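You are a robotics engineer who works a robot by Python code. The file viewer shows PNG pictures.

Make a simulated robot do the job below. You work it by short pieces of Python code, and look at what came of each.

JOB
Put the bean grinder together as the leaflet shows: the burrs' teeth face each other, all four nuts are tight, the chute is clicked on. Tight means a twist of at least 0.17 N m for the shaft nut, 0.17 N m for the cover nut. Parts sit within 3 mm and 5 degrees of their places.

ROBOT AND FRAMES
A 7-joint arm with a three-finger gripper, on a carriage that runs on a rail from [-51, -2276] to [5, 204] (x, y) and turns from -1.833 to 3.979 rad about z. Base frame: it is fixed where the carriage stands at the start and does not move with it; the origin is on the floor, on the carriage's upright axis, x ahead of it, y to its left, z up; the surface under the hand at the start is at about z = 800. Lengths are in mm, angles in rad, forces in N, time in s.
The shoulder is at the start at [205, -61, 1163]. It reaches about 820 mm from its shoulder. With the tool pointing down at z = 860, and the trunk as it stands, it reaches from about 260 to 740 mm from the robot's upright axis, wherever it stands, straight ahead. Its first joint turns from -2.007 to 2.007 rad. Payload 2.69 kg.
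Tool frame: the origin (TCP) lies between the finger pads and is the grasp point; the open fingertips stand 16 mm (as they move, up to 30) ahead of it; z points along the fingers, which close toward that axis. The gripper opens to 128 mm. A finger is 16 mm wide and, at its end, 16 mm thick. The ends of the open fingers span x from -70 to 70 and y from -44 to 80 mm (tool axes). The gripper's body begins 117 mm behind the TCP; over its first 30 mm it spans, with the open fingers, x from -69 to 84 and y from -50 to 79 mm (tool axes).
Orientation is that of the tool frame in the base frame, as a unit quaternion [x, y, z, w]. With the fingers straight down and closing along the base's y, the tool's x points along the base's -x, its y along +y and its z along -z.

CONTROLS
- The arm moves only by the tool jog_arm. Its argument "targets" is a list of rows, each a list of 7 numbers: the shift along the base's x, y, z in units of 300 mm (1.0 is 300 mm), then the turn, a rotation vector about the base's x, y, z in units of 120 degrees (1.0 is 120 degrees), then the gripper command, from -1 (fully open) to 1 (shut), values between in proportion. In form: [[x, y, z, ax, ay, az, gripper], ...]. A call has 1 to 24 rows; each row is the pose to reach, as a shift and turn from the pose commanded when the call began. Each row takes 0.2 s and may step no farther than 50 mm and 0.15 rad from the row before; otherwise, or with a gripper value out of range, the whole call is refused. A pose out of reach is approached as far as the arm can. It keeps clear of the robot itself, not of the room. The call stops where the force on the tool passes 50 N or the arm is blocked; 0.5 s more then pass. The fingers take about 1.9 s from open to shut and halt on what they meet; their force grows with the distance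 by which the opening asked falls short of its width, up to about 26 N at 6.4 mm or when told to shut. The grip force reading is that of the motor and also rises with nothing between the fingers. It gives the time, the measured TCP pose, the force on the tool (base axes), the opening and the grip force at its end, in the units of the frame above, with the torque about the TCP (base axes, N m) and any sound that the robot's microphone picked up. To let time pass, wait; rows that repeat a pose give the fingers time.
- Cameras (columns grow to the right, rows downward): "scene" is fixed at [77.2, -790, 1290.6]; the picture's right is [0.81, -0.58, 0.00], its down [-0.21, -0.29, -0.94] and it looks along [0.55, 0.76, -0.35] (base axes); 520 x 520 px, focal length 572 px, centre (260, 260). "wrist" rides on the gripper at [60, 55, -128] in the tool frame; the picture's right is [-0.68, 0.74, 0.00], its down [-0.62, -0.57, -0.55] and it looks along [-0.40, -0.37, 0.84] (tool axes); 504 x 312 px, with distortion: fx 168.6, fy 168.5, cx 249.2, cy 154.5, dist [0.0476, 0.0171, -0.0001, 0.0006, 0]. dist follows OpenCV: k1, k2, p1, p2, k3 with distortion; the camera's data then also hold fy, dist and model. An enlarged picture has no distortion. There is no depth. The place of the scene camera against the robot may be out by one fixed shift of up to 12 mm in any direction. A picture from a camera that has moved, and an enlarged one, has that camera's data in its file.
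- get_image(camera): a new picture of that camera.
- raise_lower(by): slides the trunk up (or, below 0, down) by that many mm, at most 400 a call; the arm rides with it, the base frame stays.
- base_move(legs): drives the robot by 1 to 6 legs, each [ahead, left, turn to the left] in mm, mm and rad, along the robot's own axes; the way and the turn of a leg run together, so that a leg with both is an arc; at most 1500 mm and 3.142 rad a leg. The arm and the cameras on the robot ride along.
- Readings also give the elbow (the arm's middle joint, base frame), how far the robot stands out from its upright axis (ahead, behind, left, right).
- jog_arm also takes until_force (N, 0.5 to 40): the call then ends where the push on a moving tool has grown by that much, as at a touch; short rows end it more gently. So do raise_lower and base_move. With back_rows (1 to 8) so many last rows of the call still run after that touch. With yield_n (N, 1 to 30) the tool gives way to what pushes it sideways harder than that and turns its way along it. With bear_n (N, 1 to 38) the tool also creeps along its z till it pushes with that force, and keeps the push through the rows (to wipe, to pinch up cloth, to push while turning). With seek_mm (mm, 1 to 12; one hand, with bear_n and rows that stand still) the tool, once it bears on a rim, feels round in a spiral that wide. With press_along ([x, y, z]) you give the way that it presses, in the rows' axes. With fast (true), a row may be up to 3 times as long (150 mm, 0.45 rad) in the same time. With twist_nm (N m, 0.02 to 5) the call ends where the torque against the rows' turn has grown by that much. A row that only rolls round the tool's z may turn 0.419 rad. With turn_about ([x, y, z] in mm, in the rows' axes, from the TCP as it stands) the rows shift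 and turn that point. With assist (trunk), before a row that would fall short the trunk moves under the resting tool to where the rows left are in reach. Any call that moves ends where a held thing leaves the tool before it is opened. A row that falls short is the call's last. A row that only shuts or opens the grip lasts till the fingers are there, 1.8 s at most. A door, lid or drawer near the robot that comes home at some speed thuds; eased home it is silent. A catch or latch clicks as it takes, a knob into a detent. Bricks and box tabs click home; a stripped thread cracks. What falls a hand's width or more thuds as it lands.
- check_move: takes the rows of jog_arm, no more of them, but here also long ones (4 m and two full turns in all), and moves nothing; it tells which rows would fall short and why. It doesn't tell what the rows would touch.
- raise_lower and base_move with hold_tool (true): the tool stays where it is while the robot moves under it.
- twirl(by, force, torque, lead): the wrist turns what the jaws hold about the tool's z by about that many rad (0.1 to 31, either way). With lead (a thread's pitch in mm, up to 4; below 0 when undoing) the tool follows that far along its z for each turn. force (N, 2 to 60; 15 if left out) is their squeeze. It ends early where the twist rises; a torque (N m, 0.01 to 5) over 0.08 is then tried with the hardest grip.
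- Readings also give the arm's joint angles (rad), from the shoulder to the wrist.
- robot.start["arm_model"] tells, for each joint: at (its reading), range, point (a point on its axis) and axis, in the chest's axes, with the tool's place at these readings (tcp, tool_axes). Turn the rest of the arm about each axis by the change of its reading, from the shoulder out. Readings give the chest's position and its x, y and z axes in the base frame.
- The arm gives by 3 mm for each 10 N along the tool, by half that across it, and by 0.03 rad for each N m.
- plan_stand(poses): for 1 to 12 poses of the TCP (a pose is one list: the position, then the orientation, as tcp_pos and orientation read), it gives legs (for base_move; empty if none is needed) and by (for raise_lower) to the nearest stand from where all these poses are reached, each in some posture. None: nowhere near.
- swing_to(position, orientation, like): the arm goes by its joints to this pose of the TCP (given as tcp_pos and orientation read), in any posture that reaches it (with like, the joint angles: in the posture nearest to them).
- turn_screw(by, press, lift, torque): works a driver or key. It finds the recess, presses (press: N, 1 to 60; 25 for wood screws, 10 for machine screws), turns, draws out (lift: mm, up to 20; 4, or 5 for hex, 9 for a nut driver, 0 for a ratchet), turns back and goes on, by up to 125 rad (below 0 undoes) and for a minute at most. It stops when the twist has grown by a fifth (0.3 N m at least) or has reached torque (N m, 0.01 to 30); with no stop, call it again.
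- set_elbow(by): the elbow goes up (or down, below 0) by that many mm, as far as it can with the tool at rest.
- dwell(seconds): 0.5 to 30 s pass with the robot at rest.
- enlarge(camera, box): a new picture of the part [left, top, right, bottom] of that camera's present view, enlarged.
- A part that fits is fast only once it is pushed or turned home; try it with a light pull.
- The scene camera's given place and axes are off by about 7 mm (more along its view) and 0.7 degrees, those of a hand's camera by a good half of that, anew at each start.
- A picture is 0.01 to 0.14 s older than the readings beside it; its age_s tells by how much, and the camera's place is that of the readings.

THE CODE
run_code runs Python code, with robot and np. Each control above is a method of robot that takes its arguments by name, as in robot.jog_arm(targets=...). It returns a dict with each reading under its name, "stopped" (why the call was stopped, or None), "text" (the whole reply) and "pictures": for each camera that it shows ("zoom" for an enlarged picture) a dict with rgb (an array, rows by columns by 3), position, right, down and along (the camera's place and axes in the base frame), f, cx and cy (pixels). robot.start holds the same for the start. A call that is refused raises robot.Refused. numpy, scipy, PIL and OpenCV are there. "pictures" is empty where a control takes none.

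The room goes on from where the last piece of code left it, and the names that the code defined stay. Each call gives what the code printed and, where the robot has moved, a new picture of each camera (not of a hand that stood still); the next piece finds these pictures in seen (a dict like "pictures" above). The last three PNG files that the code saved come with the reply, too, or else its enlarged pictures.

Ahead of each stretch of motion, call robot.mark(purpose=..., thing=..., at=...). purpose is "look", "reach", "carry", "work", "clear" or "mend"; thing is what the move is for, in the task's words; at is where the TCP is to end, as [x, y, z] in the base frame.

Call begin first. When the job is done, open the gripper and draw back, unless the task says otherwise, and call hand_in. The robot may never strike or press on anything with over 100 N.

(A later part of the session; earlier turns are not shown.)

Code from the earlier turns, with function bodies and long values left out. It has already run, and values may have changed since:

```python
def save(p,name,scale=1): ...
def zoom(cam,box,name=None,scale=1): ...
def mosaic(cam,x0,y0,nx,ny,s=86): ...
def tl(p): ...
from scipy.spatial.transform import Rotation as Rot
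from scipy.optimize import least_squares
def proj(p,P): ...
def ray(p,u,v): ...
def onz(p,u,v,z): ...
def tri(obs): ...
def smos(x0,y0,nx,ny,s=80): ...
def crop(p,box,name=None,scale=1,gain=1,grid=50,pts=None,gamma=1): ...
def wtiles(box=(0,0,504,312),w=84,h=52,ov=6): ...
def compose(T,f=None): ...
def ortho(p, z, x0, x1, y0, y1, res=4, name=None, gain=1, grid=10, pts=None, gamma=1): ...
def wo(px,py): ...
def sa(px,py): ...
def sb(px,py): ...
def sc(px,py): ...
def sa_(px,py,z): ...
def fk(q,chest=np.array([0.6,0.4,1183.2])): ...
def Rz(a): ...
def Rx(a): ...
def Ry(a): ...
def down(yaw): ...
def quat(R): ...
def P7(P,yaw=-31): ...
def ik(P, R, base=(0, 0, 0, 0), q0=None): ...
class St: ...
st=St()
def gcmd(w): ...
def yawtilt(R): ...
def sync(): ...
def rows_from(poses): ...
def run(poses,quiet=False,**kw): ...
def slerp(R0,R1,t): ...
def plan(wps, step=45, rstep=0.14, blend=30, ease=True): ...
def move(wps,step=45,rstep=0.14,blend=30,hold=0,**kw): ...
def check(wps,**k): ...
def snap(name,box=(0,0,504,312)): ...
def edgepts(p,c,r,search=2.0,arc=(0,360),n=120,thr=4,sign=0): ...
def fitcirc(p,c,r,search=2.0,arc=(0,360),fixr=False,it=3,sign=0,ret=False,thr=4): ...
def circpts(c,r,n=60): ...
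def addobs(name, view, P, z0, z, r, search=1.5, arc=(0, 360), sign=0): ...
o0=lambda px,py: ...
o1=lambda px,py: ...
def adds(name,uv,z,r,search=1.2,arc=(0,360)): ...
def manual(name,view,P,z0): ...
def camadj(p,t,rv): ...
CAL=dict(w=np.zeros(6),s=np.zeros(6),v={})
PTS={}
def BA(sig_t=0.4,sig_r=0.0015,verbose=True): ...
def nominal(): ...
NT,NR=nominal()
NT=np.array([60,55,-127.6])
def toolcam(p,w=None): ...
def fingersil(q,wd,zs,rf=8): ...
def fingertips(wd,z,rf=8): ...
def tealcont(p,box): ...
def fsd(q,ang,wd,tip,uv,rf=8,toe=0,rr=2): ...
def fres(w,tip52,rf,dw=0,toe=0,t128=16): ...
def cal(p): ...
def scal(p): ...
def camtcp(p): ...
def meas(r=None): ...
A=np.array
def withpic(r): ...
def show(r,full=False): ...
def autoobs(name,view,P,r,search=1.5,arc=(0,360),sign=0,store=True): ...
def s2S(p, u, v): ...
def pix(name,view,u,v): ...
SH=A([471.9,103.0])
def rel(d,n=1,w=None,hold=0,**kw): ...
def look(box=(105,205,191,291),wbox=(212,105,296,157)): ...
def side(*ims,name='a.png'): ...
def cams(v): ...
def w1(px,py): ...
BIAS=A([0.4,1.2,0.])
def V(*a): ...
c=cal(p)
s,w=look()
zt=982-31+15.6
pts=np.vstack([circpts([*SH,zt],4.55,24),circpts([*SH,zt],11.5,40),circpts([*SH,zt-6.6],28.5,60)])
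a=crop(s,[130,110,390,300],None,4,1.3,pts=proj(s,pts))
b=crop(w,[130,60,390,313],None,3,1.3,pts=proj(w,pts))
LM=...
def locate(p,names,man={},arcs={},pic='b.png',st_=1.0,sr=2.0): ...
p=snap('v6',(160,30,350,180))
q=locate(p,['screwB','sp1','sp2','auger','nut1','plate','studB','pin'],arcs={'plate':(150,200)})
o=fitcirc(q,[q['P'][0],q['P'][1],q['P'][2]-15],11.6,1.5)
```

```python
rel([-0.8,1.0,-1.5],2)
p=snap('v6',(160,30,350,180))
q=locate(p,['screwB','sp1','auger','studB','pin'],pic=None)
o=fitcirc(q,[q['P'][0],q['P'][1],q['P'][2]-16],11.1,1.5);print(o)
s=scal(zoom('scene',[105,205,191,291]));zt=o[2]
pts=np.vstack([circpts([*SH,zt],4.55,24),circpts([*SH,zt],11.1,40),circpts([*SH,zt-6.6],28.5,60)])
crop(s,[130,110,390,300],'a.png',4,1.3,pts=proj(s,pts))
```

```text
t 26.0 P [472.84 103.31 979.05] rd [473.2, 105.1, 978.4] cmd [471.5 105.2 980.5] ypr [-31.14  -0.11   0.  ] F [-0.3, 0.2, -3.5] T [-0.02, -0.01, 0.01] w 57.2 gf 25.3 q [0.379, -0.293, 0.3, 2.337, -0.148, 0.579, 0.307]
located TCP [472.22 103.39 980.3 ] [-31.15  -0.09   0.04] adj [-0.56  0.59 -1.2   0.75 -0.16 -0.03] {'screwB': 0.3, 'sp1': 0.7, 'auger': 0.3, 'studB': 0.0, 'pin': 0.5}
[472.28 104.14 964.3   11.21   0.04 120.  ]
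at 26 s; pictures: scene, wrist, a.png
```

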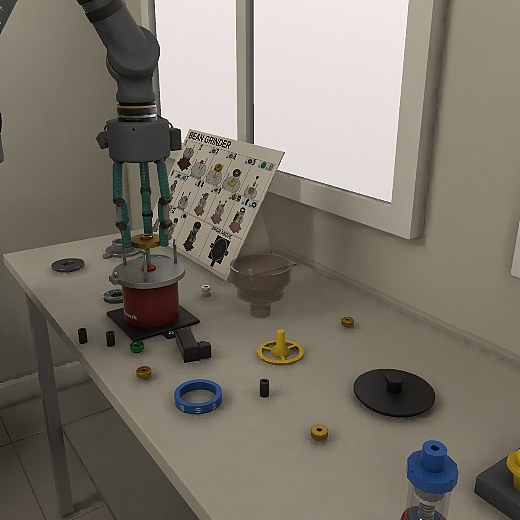

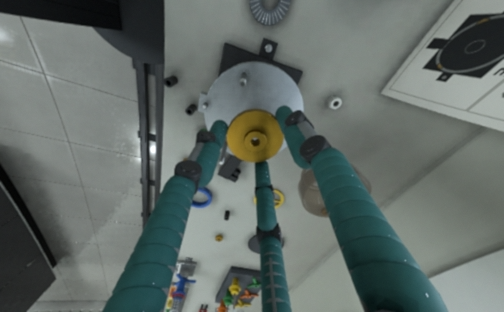

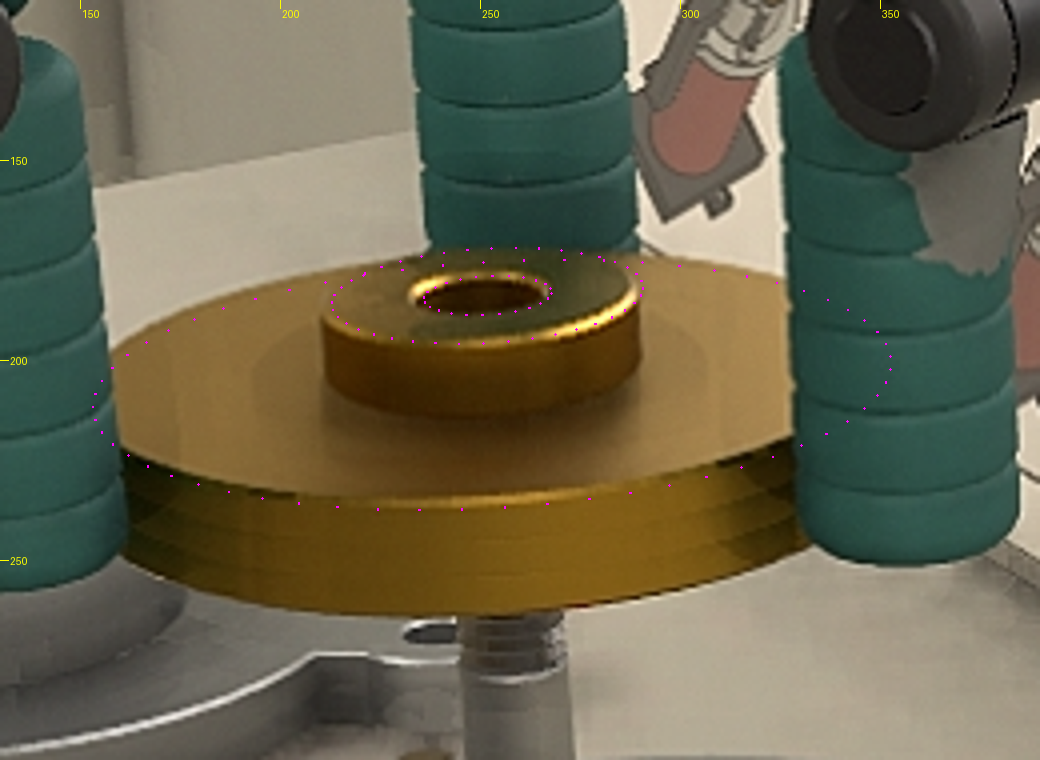

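```python
def descend(xy,zs,f=6,w=None):
    r=run([(A([xy[0],xy[1],z]),st.R,st.w if w is None else w) for z in zs],until_force=f,quiet=True) if False else None
    R0=st.R;w=st.w if w is None else w
    r=run([(A([xy[0],xy[1],z]),R0,w) for z in zs],until_force=f,quiet=True)
    r=withpic(r)
    if r['stopped']:
        st.R=R0;st.P=A([xy[0],xy[1],(meas(r)[0][2]+r['tcp_pos'][2])/2])
    show(r);return r
r=descend((471.6,104.4),[979.5,978,976,974,971,966,960,954,948,942,939,937,935.5,934,932.5])
```

```text
t 28.0 P [472.42 103.06 967.29] rd [471.0, 103.7, 967.6] cmd [471.6  104.4  967.44] ypr [-31.18  -0.12  -0.1 ] F [-0.1, -0.2, -3.0] T [-0.04, -0.06, 0.02] w 57.2 gf 25.8 q [0.379, -0.29, 0.34, 2.353, -0.129, 0.517, 0.318]
    stopped in row 8: the force on the tool changed by as much as was asked; the commanded pose now lies on the row's line, as far along as the tool got
at 28 s; pictures: scene, wrist
```

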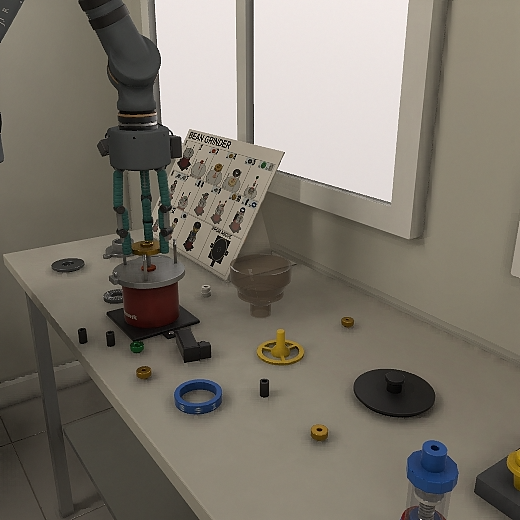

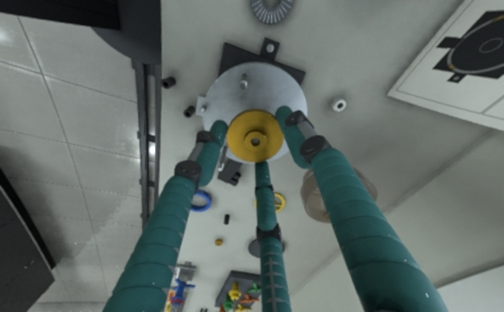

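```python
p=snap('v6',(160,30,350,180))
q=locate(p,['screwB','sp1','auger','studB','pin'],pic=None)
o=fitcirc(q,[q['P'][0],q['P'][1],q['P'][2]-16],11.1,1.5);print(o)
s=scal(zoom('scene',[105,205,191,291]));zt=o[2]
pts=np.vstack([circpts([*SH,zt],4.55,24),circpts([*SH,zt],11.1,40),circpts([*SH,zt-6],28.5,60),circpts([*SH,946],3,16)])
u,v=proj(q,[*SH,zt])[0]
side(crop(s,[130,150,390,340],None,4,1.3,pts=proj(s,pts)),crop(q,[u-80,v-80,u+80,v+80],None,4.7,1.3,pts=proj(q,pts)))
```

```text
located TCP [471.53 102.59 967.6 ] [-31.17  -0.02   0.07] adj [-0.9   0.86 -0.14  3.39 -0.57 -0.66] {'screwB': 0.4, 'sp1': 0.8, 'auger': 0.4, 'studB': 0.2, 'pin': 0.3}
[471.54 103.3  951.6   11.21   0.04 120.  ]
at 28 s; pictures: a.png
```

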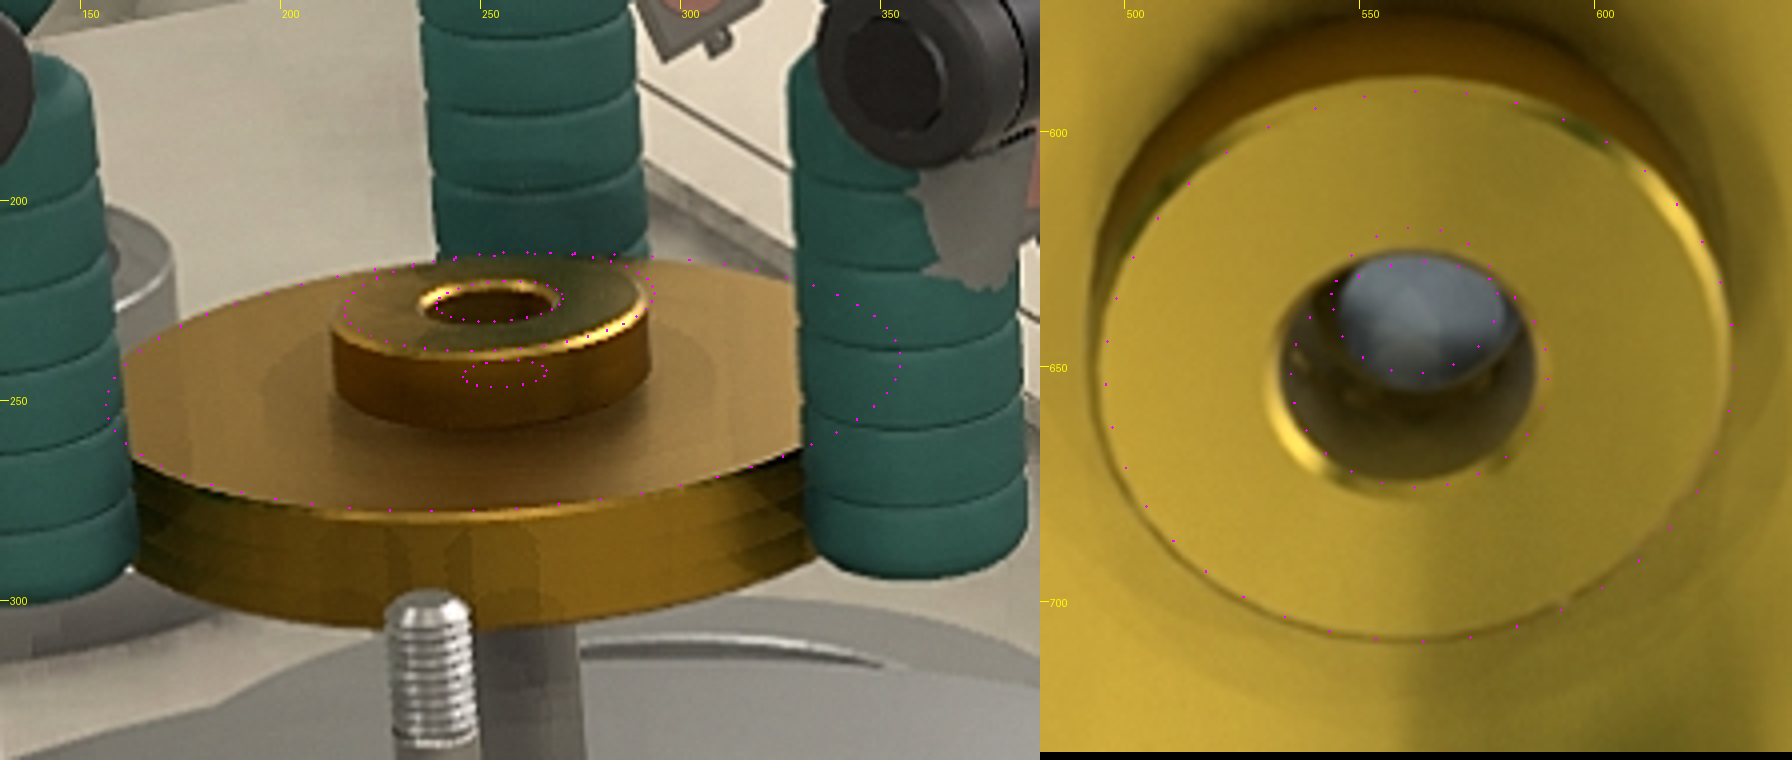

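```python
r=descend((472.25,104.3),[967,965,962,958,953,948,943,939,937,935.5,934,932.5],f=7)
```

```text
t 29.3 P [470.47 102.34 966.82] rd [471.2, 103.9, 967.4] cmd [472.25 104.3  967.11] ypr [-31.2   -0.33  -0.06] F [-0.8, 0.0, 0.6] T [-0.01, 0.0, 0.02] w 57.2 gf 24.2 q [0.377, -0.29, 0.34, 2.354, -0.129, 0.51, 0.321]
    stopped in row 4: the force on the tool changed by as much as was asked; the commanded pose now lies on the row's line, as far along as the tool got
at 29 s; pictures: scene, wrist
```

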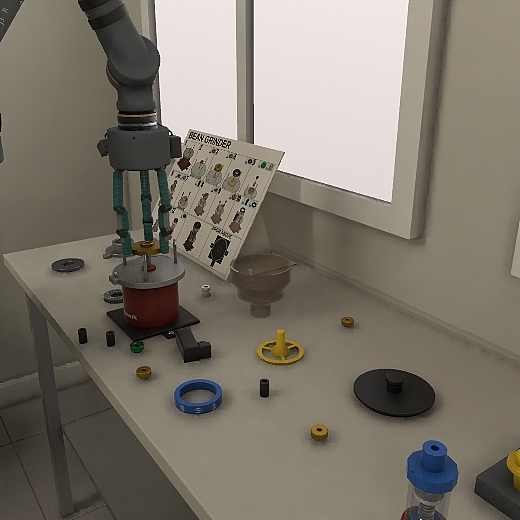

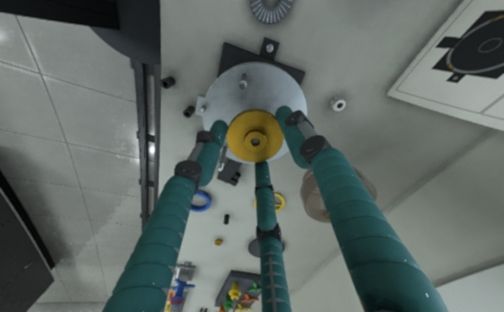

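```python
p=snap('v6',(160,30,350,180))
q=locate(p,['screwB','sp1','auger','studB','pin'],pic=None)
o=fitcirc(q,[q['P'][0],q['P'][1],q['P'][2]-16],11.1,1.5);print(o)
s=scal(zoom('scene',[105,205,191,291]));zt=o[2]
pts=np.vstack([circpts([*SH,zt],4.55,24),circpts([*SH,zt],11.1,40),circpts([*SH,zt-6],28.5,60),circpts([*SH,946],3,16)])
u,v=proj(q,[*SH,zt])[0]
side(crop(s,[130,150,390,340],None,4,1.3,pts=proj(s,pts)),crop(q,[u-45,v-50,u+45,v+40],None,8.4,1.6,pts=proj(q,pts),gamma=0.7))
```

```text
located TCP [471.75 103.07 967.5 ] [-31.2   -0.18  -0.1 ] adj [ 1.8   0.11 -0.77  0.12 -2.38 -1.38] {'screwB': 0.7, 'sp1': 0.8, 'auger': 0.3, 'studB': 0.8, 'pin': 1.5}
[471.81 103.73 951.5   11.21   0.04 120.  ]
at 29 s; pictures: a.png
```

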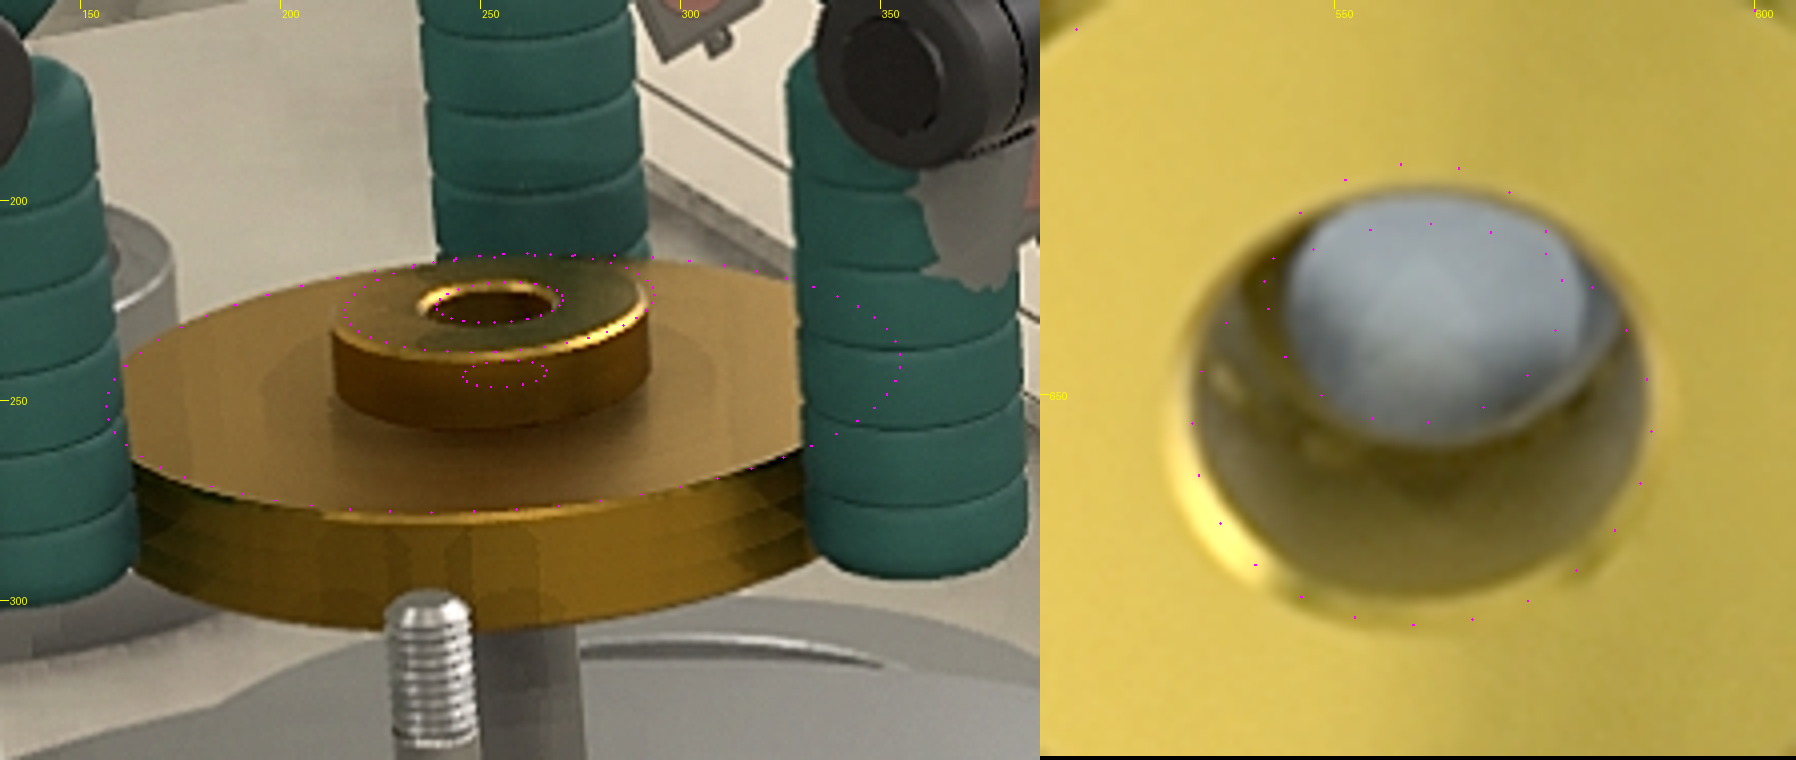

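```python
xy=(472.65,104.1)
run([(A([*xy,968.6]),st.R,0)]*2,quiet=True)
r=descend(xy,[967.5,966,964,962,958,953,948,943,939,937,935.5,934,932.5],f=8)
```

```text
t 31.2 P [473.23 102.68 967.29] rd [473.3, 104.3, 965.5] cmd [472.65 104.1  966.39] ypr [-31.25  -0.21  -0.08] F [0.4, -0.2, -0.6] T [-0.02, -0.01, 0.0] w 57.2 gf 25.1 q [0.375, -0.288, 0.342, 2.351, -0.131, 0.513, 0.321]
    stopped in row 4: the force on the tool changed by as much as was asked; the commanded pose now lies on the row's line, as far along as the tool got
at 31 s; pictures: scene, wrist
```

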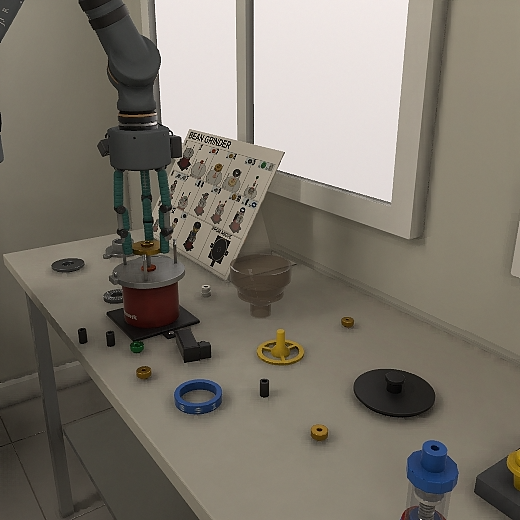

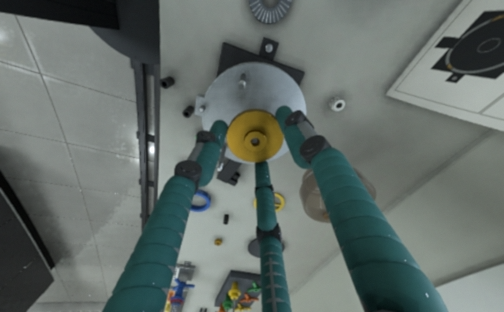

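```python
p=snap('v6',(160,30,350,180))
q=locate(p,['screwB','sp1','auger','studB','pin'],pic=None)
o=fitcirc(q,[q['P'][0],q['P'][1],q['P'][2]-16],11.1,1.5);print(o)
s=scal(zoom('scene',[105,205,191,291]));zt=o[2]
pts=np.vstack([circpts([*SH,zt],4.55,24),circpts([*SH,zt],11.1,40),circpts([*SH,zt-6],28.5,60),circpts([*SH,946],3,16)])
u,v=proj(q,[*SH,zt])[0]
side(crop(s,[130,150,390,340],None,4,1.3,pts=proj(s,pts)),crop(q,[u-45,v-50,u+45,v+40],None,8.4,1.6,pts=proj(q,pts),gamma=0.7))
```

```text
located TCP [472.69 102.95 967.42] [-31.18  -0.18   0.03] adj [-0.54  0.02 -0.32  1.91  0.63 -1.13] {'screwB': 0.5, 'sp1': 0.7, 'auger': 0.6, 'studB': 0.2, 'pin': 0.4}
[472.75 103.64 951.42  11.21   0.07 120.  ]
at 31 s; pictures: a.png
```

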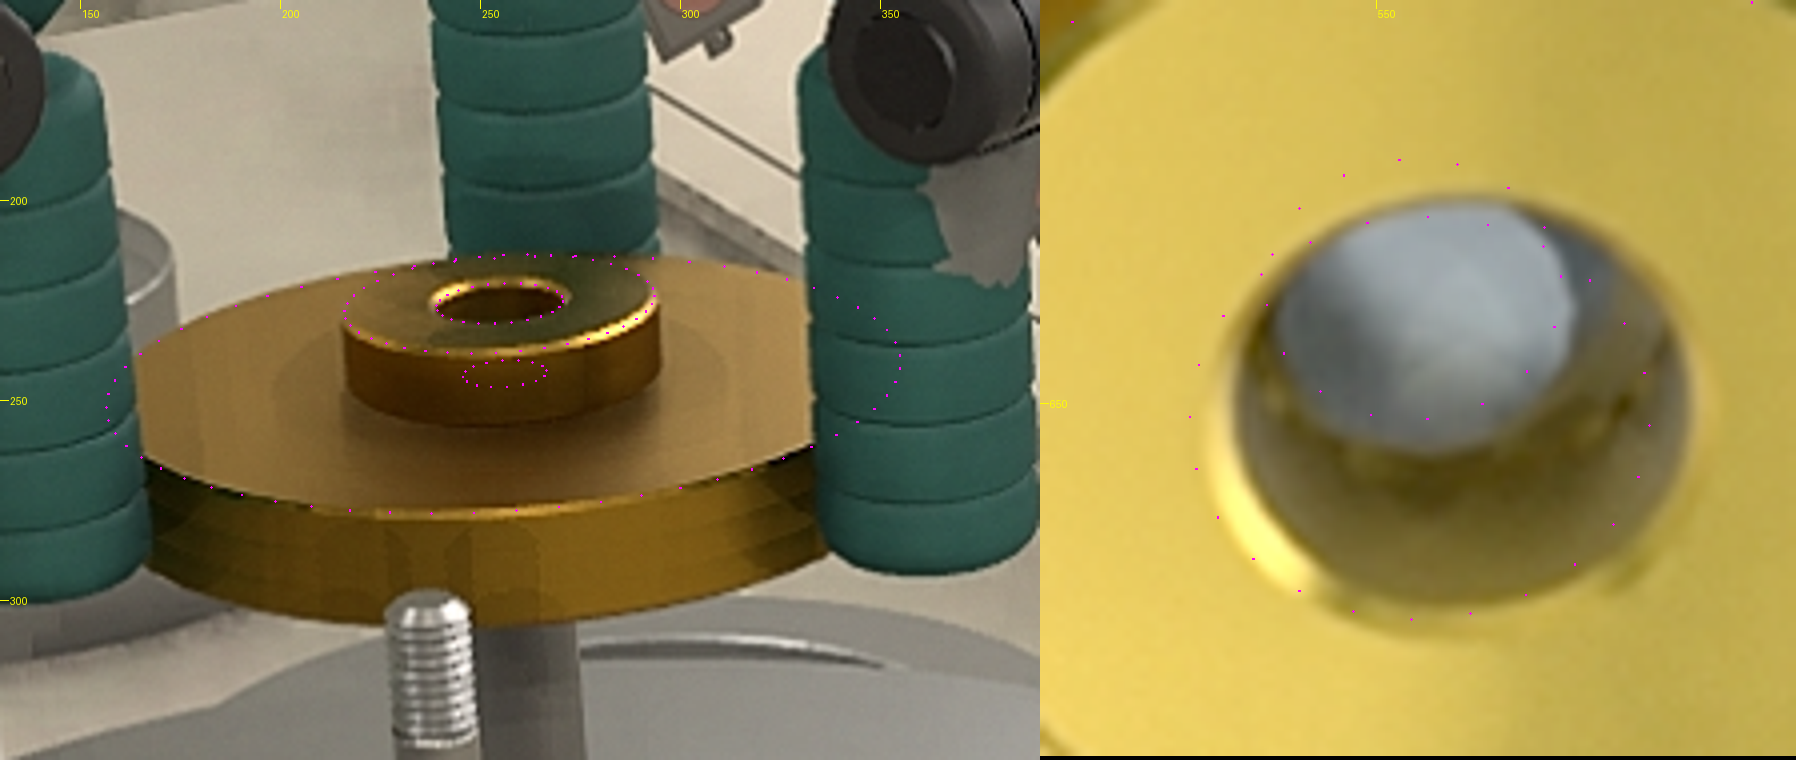

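```python
xy=(472.15,103.2)
run([(A([*xy,968.0]),st.R,0)]*2,quiet=True)
r=descend(xy,[967,965.5,964,962,958,953,948,943,939,937,935.5,934,932.5],f=8)
```

```text
t 34.7 P [472.56 101.54 936.48] rd [472.5, 103.4, 936.8] cmd [472.15 103.2  932.5 ] ypr [-31.13  -0.37  -0.16] F [0.8, -1.1, 2.6] T [-0.03, 0.0, 0.01] w 57.2 gf 25.3 q [0.374, -0.281, 0.449, 2.381, -0.093, 0.354, 0.361]
at 35 s; pictures: scene, wrist
```

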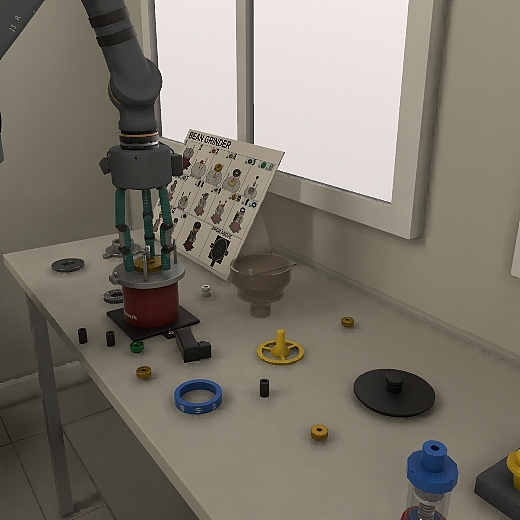

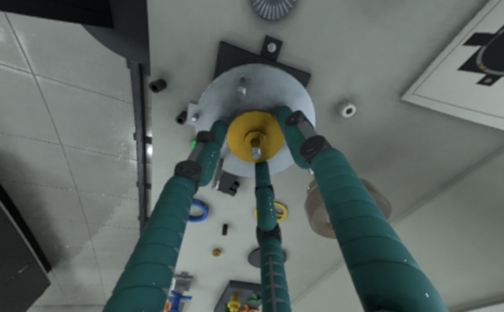

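```python
BIAS=A([0.3,0.7,0.])
robot.mark(purpose='clear',thing='gold carrier',at=[472,103,990])
run([(A([472.15,103.2,936]),st.R,68)]*2,quiet=True)
robot.mark(purpose='reach',thing='lower burr',at=[457,230,830])
move([(V(471.9,103,995),None,68),(V(457,230,985),down(-8),67),(V(456.6,229.8,840),None,67)],blend=45)
rel([0,0,-9.5],3)
c=cal(zoom('wrist',[200,95,310,175]));P,_=meas()
print(fitcirc(c,[P[0],P[1],P[2]-22],12.3,3)-np.r_[P,0,0,0])
save(c,'a.png',2)
```

```text
t 37.4 P [453.53 228.34 838.93] rd [454.1, 230.8, 839.5] cmd [456.9 230.5 840. ] ypr [-8.05  0.12 -0.04] F [0.6, -0.8, -0.4] T [0.02, 0.02, 0.03] w 67.5 gf 0.1 q [0.15, -0.436, 0.817, 2.429, 0.017, -0.119, 0.464]
t 38.2 P [456.39 228.08 829.89] rd [456.0, 229.9, 829.5] cmd [456.9 230.5 830.5] ypr [-8.14  0.06 -0.03] F [-0.6, -0.9, 0.3] T [-0.05, -0.03, 0.02] w 67.5 gf 0.1 q [0.152, -0.435, 0.853, 2.41, 0.023, -0.14, 0.468]
[  1.48   0.61 -22.    12.24   0.1  120.  ]
at 38 s; pictures: scene, wrist, a.png
```

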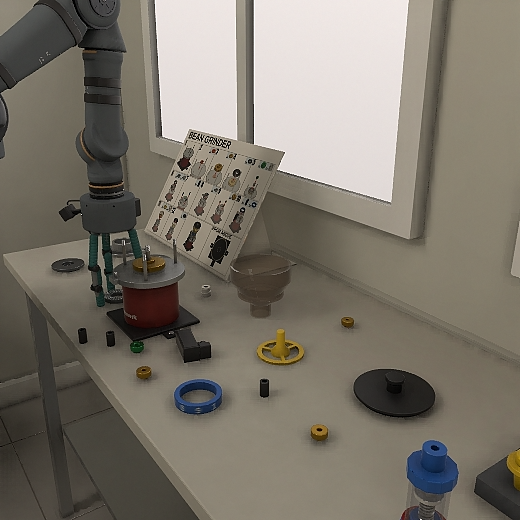

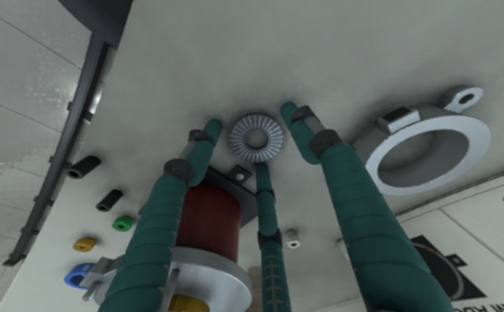

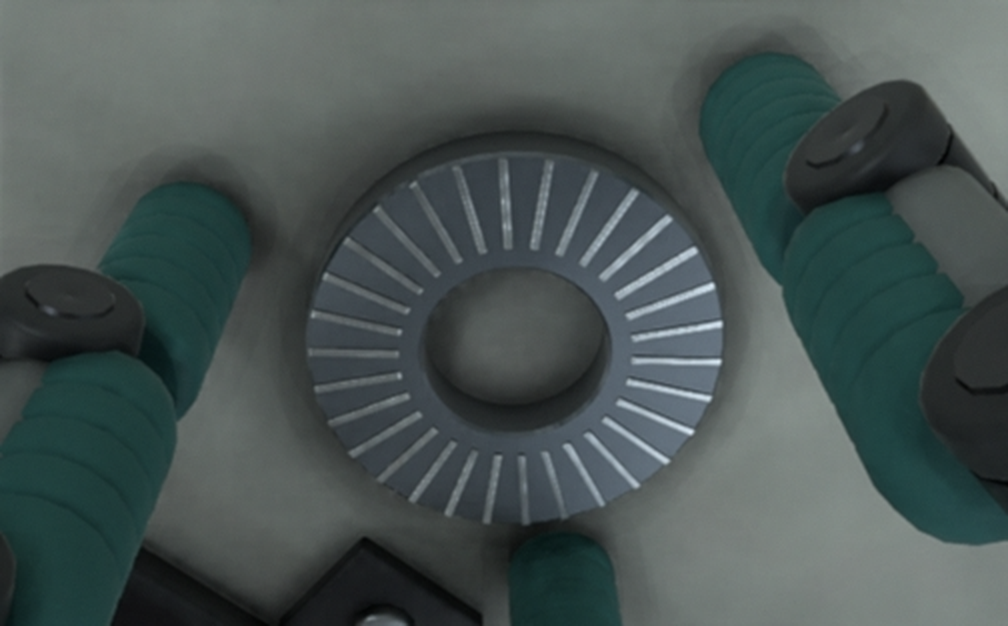

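```python
run([(st.P+A([1.0,0.4,1.2]),st.R,62),(st.P+A([1.0,0.4,1.2]),st.R,0)])
robot.mark(purpose='carry',thing='lower burr',at=[472,103,946])
ps=plan([(V(457,230,992),None,0),(V(471.9,103,996),down(-31),0),(V(471.9,103,964),None,0)],blend=40)
ps+=[(V(471.9,103,z),down(-31),0) for z in (960,957,955.5)]
run(ps)
def checkfit(names,zoff,r,arc=(0,360),rings=(),sbox=(105,215,191,301),wbox=(160,30,350,190),C=None,sz=None,search=1.5,arcs={}):
    C=SH if C is None else C
    p=snap('tmp',wbox)
    q=locate(p,names,pic=None,arcs=arcs)
    o=fitcirc(q,[q['P'][0],q['P'][1],q['P'][2]-zoff],r,search,arc);print('part',o)
    s=scal(zoom('scene',list(sbox)));zt=o[2]
    pts=np.vstack([circpts([*C,zt+dz],rr,int(12+2*rr)) for rr,dz in ((r,0),)+tuple(rings)])
    rm=max([r]+[a for a,b in rings])+6
    u,v=proj(s,[*C,zt])[0];k=rm*3.5
    a=crop(s,[u-k,v-k*.8,u+k,v+k*.8],None,450/k,1.3,pts=proj(s,pts))
    u,v=proj(q,[*C,zt])[0];k=rm*5.8
    b=crop(q,[u-k,v-k,u+k,v+k],None,360/k,1.3,pts=proj(q,pts))
    side(a,b);return q,s,o
q,s,o=checkfit(['screwB','sp1','auger','studB','pin'],22.5,12.3,rings=((26.4,0),))
```

```text
t 39.4 P [458.49 229.62 831.72] rd [458.1, 230.4, 831.5] cmd [457.9 230.9 831.7] ypr [-7.98  0.08  0.01] F [0.4, -0.7, -0.8] T [0.0, -0.05, -0.02] w 53.0 gf 25.0 q [0.15, -0.433, 0.848, 2.403, 0.019, -0.126, 0.463]
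t 42.0 P [471.68 100.29 954.85] rd [472.4, 103.4, 955.3] cmd [472.2 103.7 955.5] ypr [-31.09  -0.09  -0.15] F [-0.2, -0.2, -1.3] T [0.01, 0.0, -0.01] w 52.9 gf 23.2 q [0.389, -0.305, 0.382, 2.358, -0.12, 0.463, 0.339]
located TCP [472.49 101.11 955.47] [-31.13  -0.06   0.01] adj [ 1.03  0.31 -0.83  2.86 -0.19  0.84] {'screwB': 0.6, 'sp1': 1.2, 'auger': 0.6, 'studB': 0.3, 'pin': 1.2}
part [472.13 102.04 932.97  12.06   0.12 120.  ]
at 42 s; pictures: scene, wrist, a.png
```

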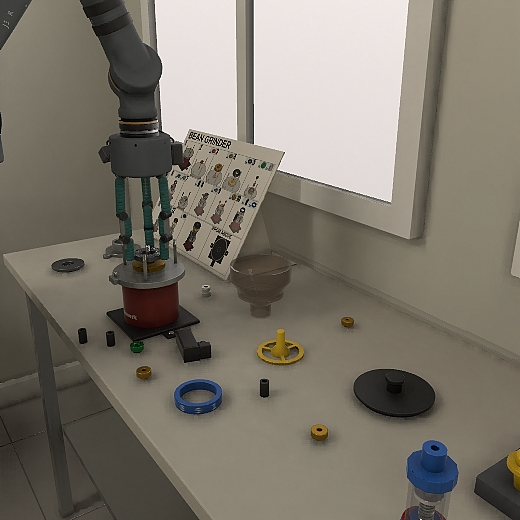

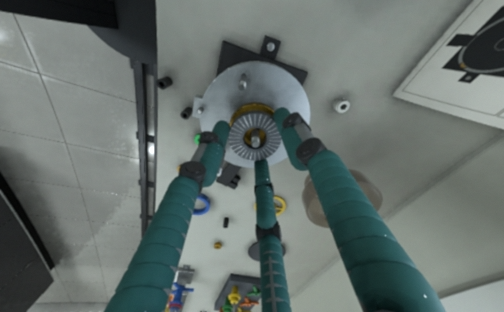

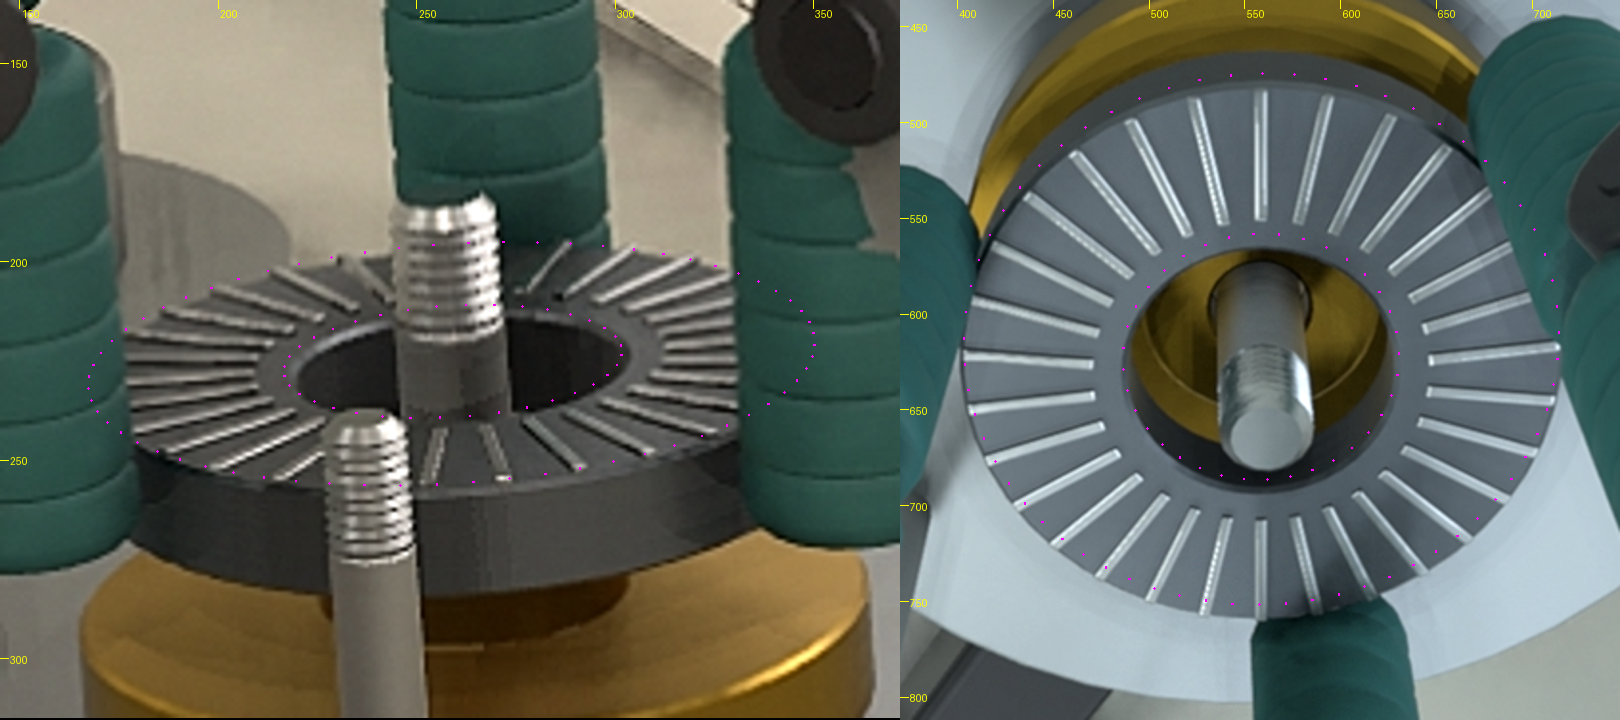

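```python
r=descend((472.05,104.4),[955,953.5,952,950.5,949,947.5,946,944.5,943],f=6)
```

```text
t 43.8 P [472.23 103.39 950.37] rd [472.0, 103.9, 950.8] cmd [472.05 104.4  950.58] ypr [-31.11  -0.12  -0.01] F [0.5, 0.4, 0.8] T [0.01, 0.01, 0.02] w 52.9 gf 23.4 q [0.386, -0.305, 0.396, 2.36, -0.115, 0.443, 0.349]
    stopped in row 6: the force on the tool changed by as much as was asked; the commanded pose now lies on the row's line, as far along as the tool got
at 44 s; pictures: scene, wrist
```

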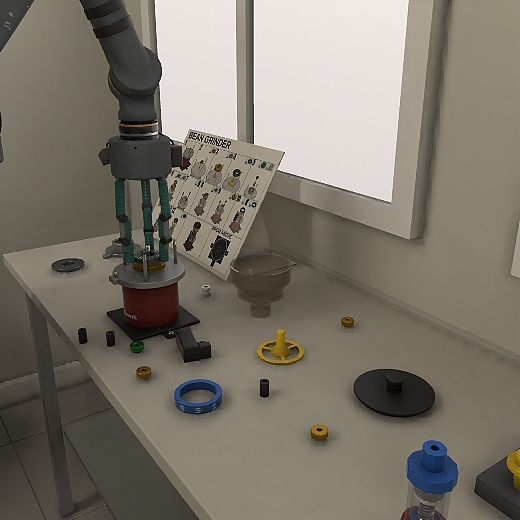

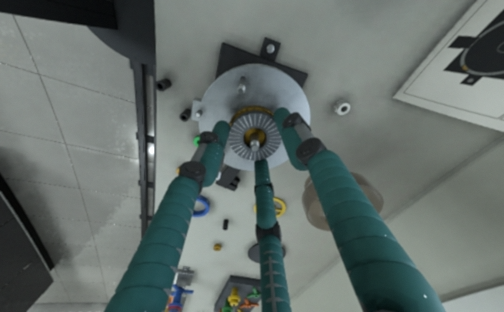

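```python
q,s,o=checkfit(['screwB','sp1','auger','studB','pin'],23,12.1,rings=((26.4,0),))
print('hub',fitcirc(q,[*SH,920.5],11.2,1.2,(220,350)),'disc',fitcirc(q,[*SH,915],28.5,1.5,(70,150)),'burr',fitcirc(q,[*SH,o[2]],26.4,1.5))
ortho(q,920.5,455,489,84,118,res=26,name='b.png',gain=1.5,grid=5,pts=np.vstack([circpts([*SH,0],11.2),circpts([*SH,0],4.2)]))
```

```text
located TCP [472.63 103.14 951.22] [-31.15  -0.05   0.02] adj [ 0.52  0.91 -0.53  0.85 -1.36 -0.02] {'screwB': 0.8, 'sp1': 1.1, 'auger': 0.5, 'studB': 0.1, 'pin': 1.0}
part [472.28 103.79 928.22  12.11   0.11 109.  ]
hub [470.99 104.3  920.5   12.98   0.21  97.  ] disc [472.21 101.09 915.    29.64   0.08 120.  ] burr [472.67 103.35 928.22  26.73   0.08 111.  ]
at 44 s; pictures: a.png, b.png
```

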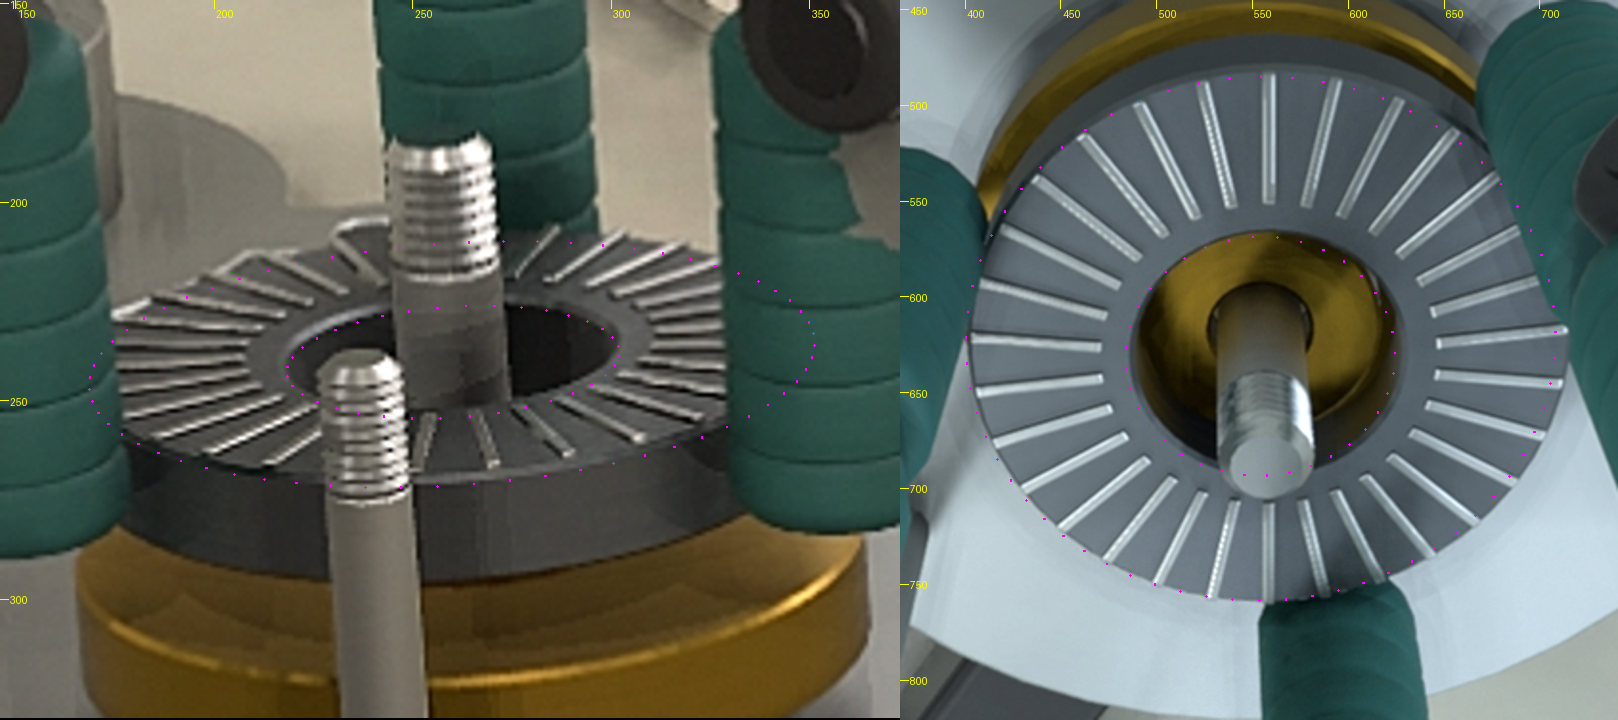

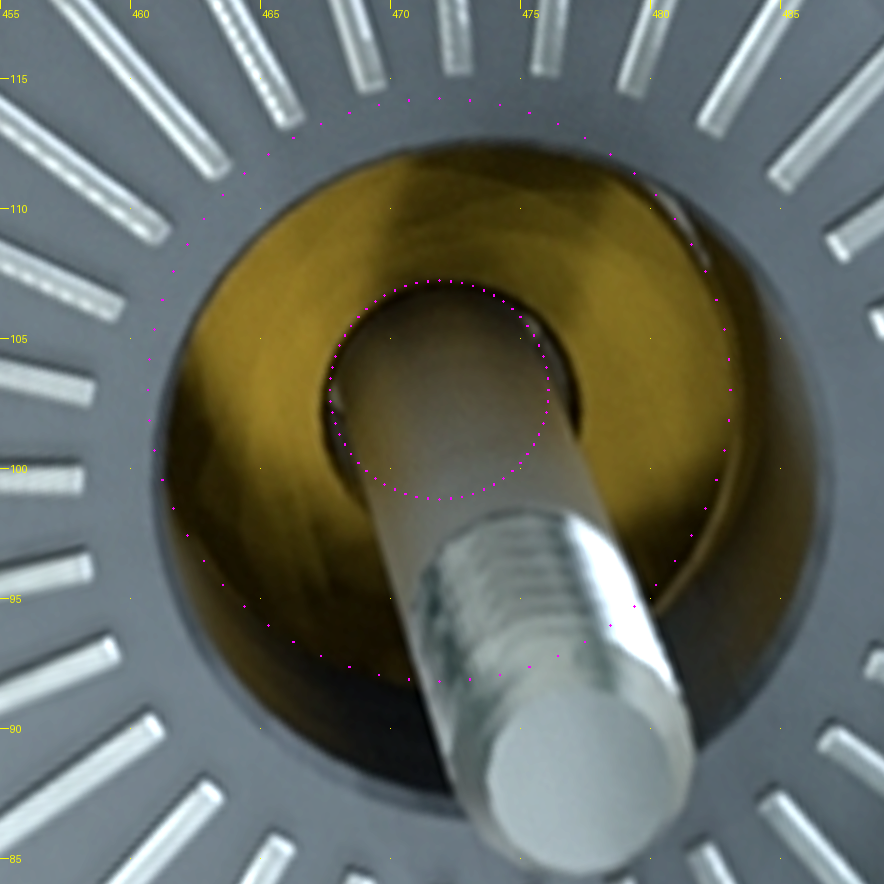

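```python
xy=(472.1,103.3)
run([(A([*xy,952]),st.R,0)]*2,quiet=True)
r=descend(xy,[950.5,949,947.5,946,944.5,943,941.5],f=6)
```

```text
t 46.2 P [471.26 101.61 946.64] rd [470.5, 104.0, 945.0] cmd [472.1  103.3  945.82] ypr [-31.11  -0.05  -0.09] F [0.1, 0.0, 0.6] T [0.03, -0.01, 0.06] w 52.9 gf 23.5 q [0.387, -0.304, 0.415, 2.37, -0.105, 0.41, 0.351]
    stopped in row 7: the force on the tool changed by as much as was asked; the commanded pose now lies on the row's line, as far along as the tool got
at 46 s; pictures: scene, wrist
```

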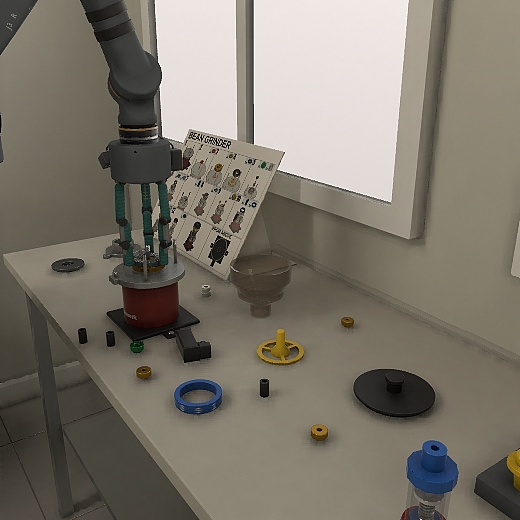

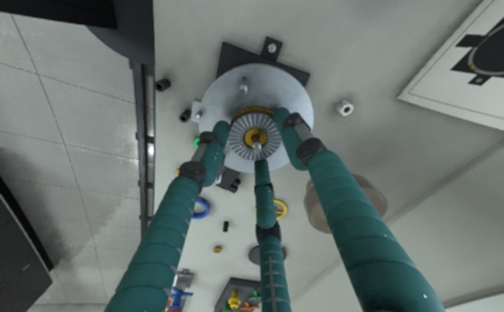

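```python
BIAS=A([0.2,0.4,0.])
robot.mark(purpose='clear',thing='lower burr',at=[472,103,992])
run([(st.P+A([0,0,0.7]),st.R,64)]*2,quiet=True)
robot.mark(purpose='reach',thing='white auger',at=[608,137,838])
ps=plan([(V(471.9,103,1000),None,64),(V(608,137,1000),None,40),(V(607.9,137,850),None,36)],blend=40)
ps+=[(V(607.9,137,z),st.R,36) for z in (843,839,837.5)]
run(ps)
c=cal(zoom('wrist',[212,110,296,162]));P,_=meas()
print(fitcirc(c,[P[0],P[1],P[2]-17],4.55,3)-np.r_[P,0,0,0])
save(c,'a.png',2)
```

```text
t 49.8 P [609.04 136.71 837.5 ] rd [608.5, 137.8, 836.6] cmd [608.1 137.4 837.5] ypr [-31.06  -0.19   0.12] F [-1.2, 0.0, 0.1] T [-0.01, -0.01, 0.02] w 35.9 gf 0.0 q [0.25, -0.229, 0.986, 1.707, -0.126, 0.517, 0.38]
[ -0.53   0.44 -17.     4.56   0.02 120.  ]
at 50 s; pictures: scene, wrist, a.png
```

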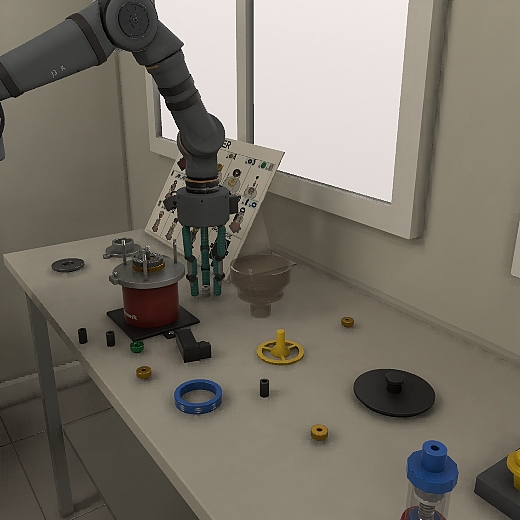

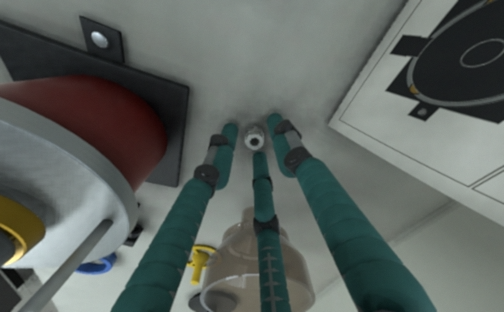

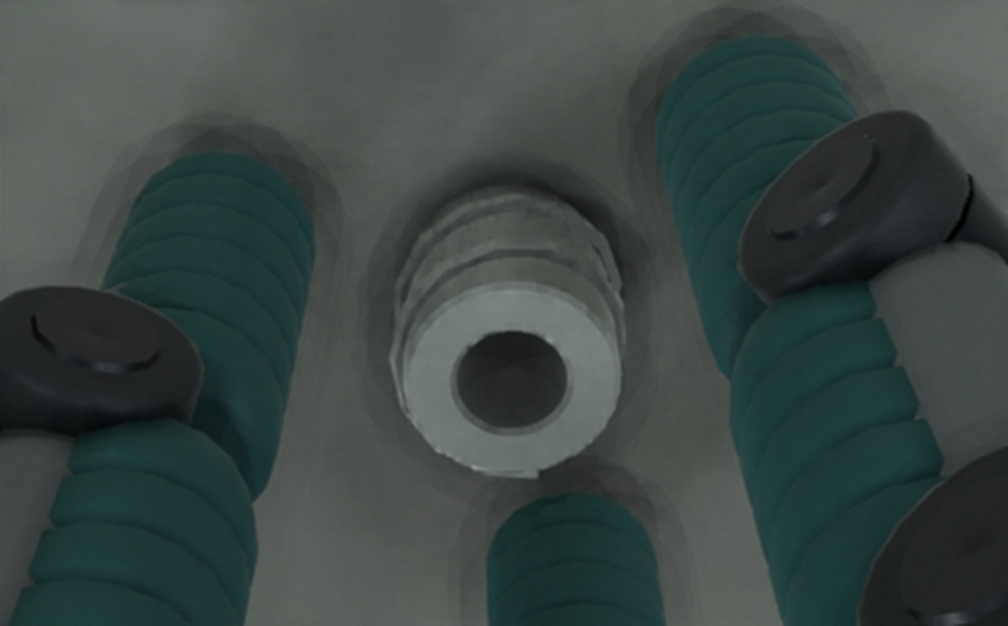

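```python
run([(st.P,st.R,0)])
robot.mark(purpose='carry',thing='white auger',at=[472,103,958])
del LM['auger']
ps=plan([(V(607.9,137,1010),None,0),(V(471.9,103,1012),None,0),(V(471.9,103,996),None,0)],blend=40)
ps+=[(V(471.9,103,z),st.R,0) for z in (992,989,987.5,986.5)]
run(ps)
q,s,o=checkfit(['screwB','sp1','sp2','studB','pin','nut1','studA'],17,4.55,rings=((9.2,0),(9.2,-20.4),(3,946-969.5)),sbox=(105,205,191,291))
```

```text
t 50.7 P [608.96 136.71 837.6 ] rd [608.4, 137.7, 836.7] cmd [608.1 137.4 837.5] ypr [-31.05  -0.19   0.13] F [1.0, -1.2, -1.1] T [0.02, 0.0, 0.01] w 17.3 gf 25.9 q [0.25, -0.229, 0.986, 1.707, -0.126, 0.517, 0.38]
    mean force: [0.03, 0.19, 0.15]
t 53.7 P [472.09 100.68 986.3 ] rd [471.6, 103.4, 986.4] cmd [472.1 103.4 986.5] ypr [-31.16  -0.18   0.13] F [-0.2, -0.7, 0.7] T [0.01, 0.02, 0.02] w 17.3 gf 25.9 q [0.354, -0.244, 0.279, 2.33, -0.152, 0.613, 0.269]
located TCP [472.07 101.14 986.06] [-31.13  -0.06   0.2 ] adj [ 0.3  -0.22 -0.05  1.84 -1.21 -1.28] {'screwB': 0.3, 'sp1': 1.1, 'sp2': 0.7, 'studB': 0.6, 'pin': 1.3, 'nut1': 1.1, 'studA': 1.9}
part [471.83 102.19 969.06   4.53   0.04 120.  ]
at 54 s; pictures: scene, wrist, a.png
```

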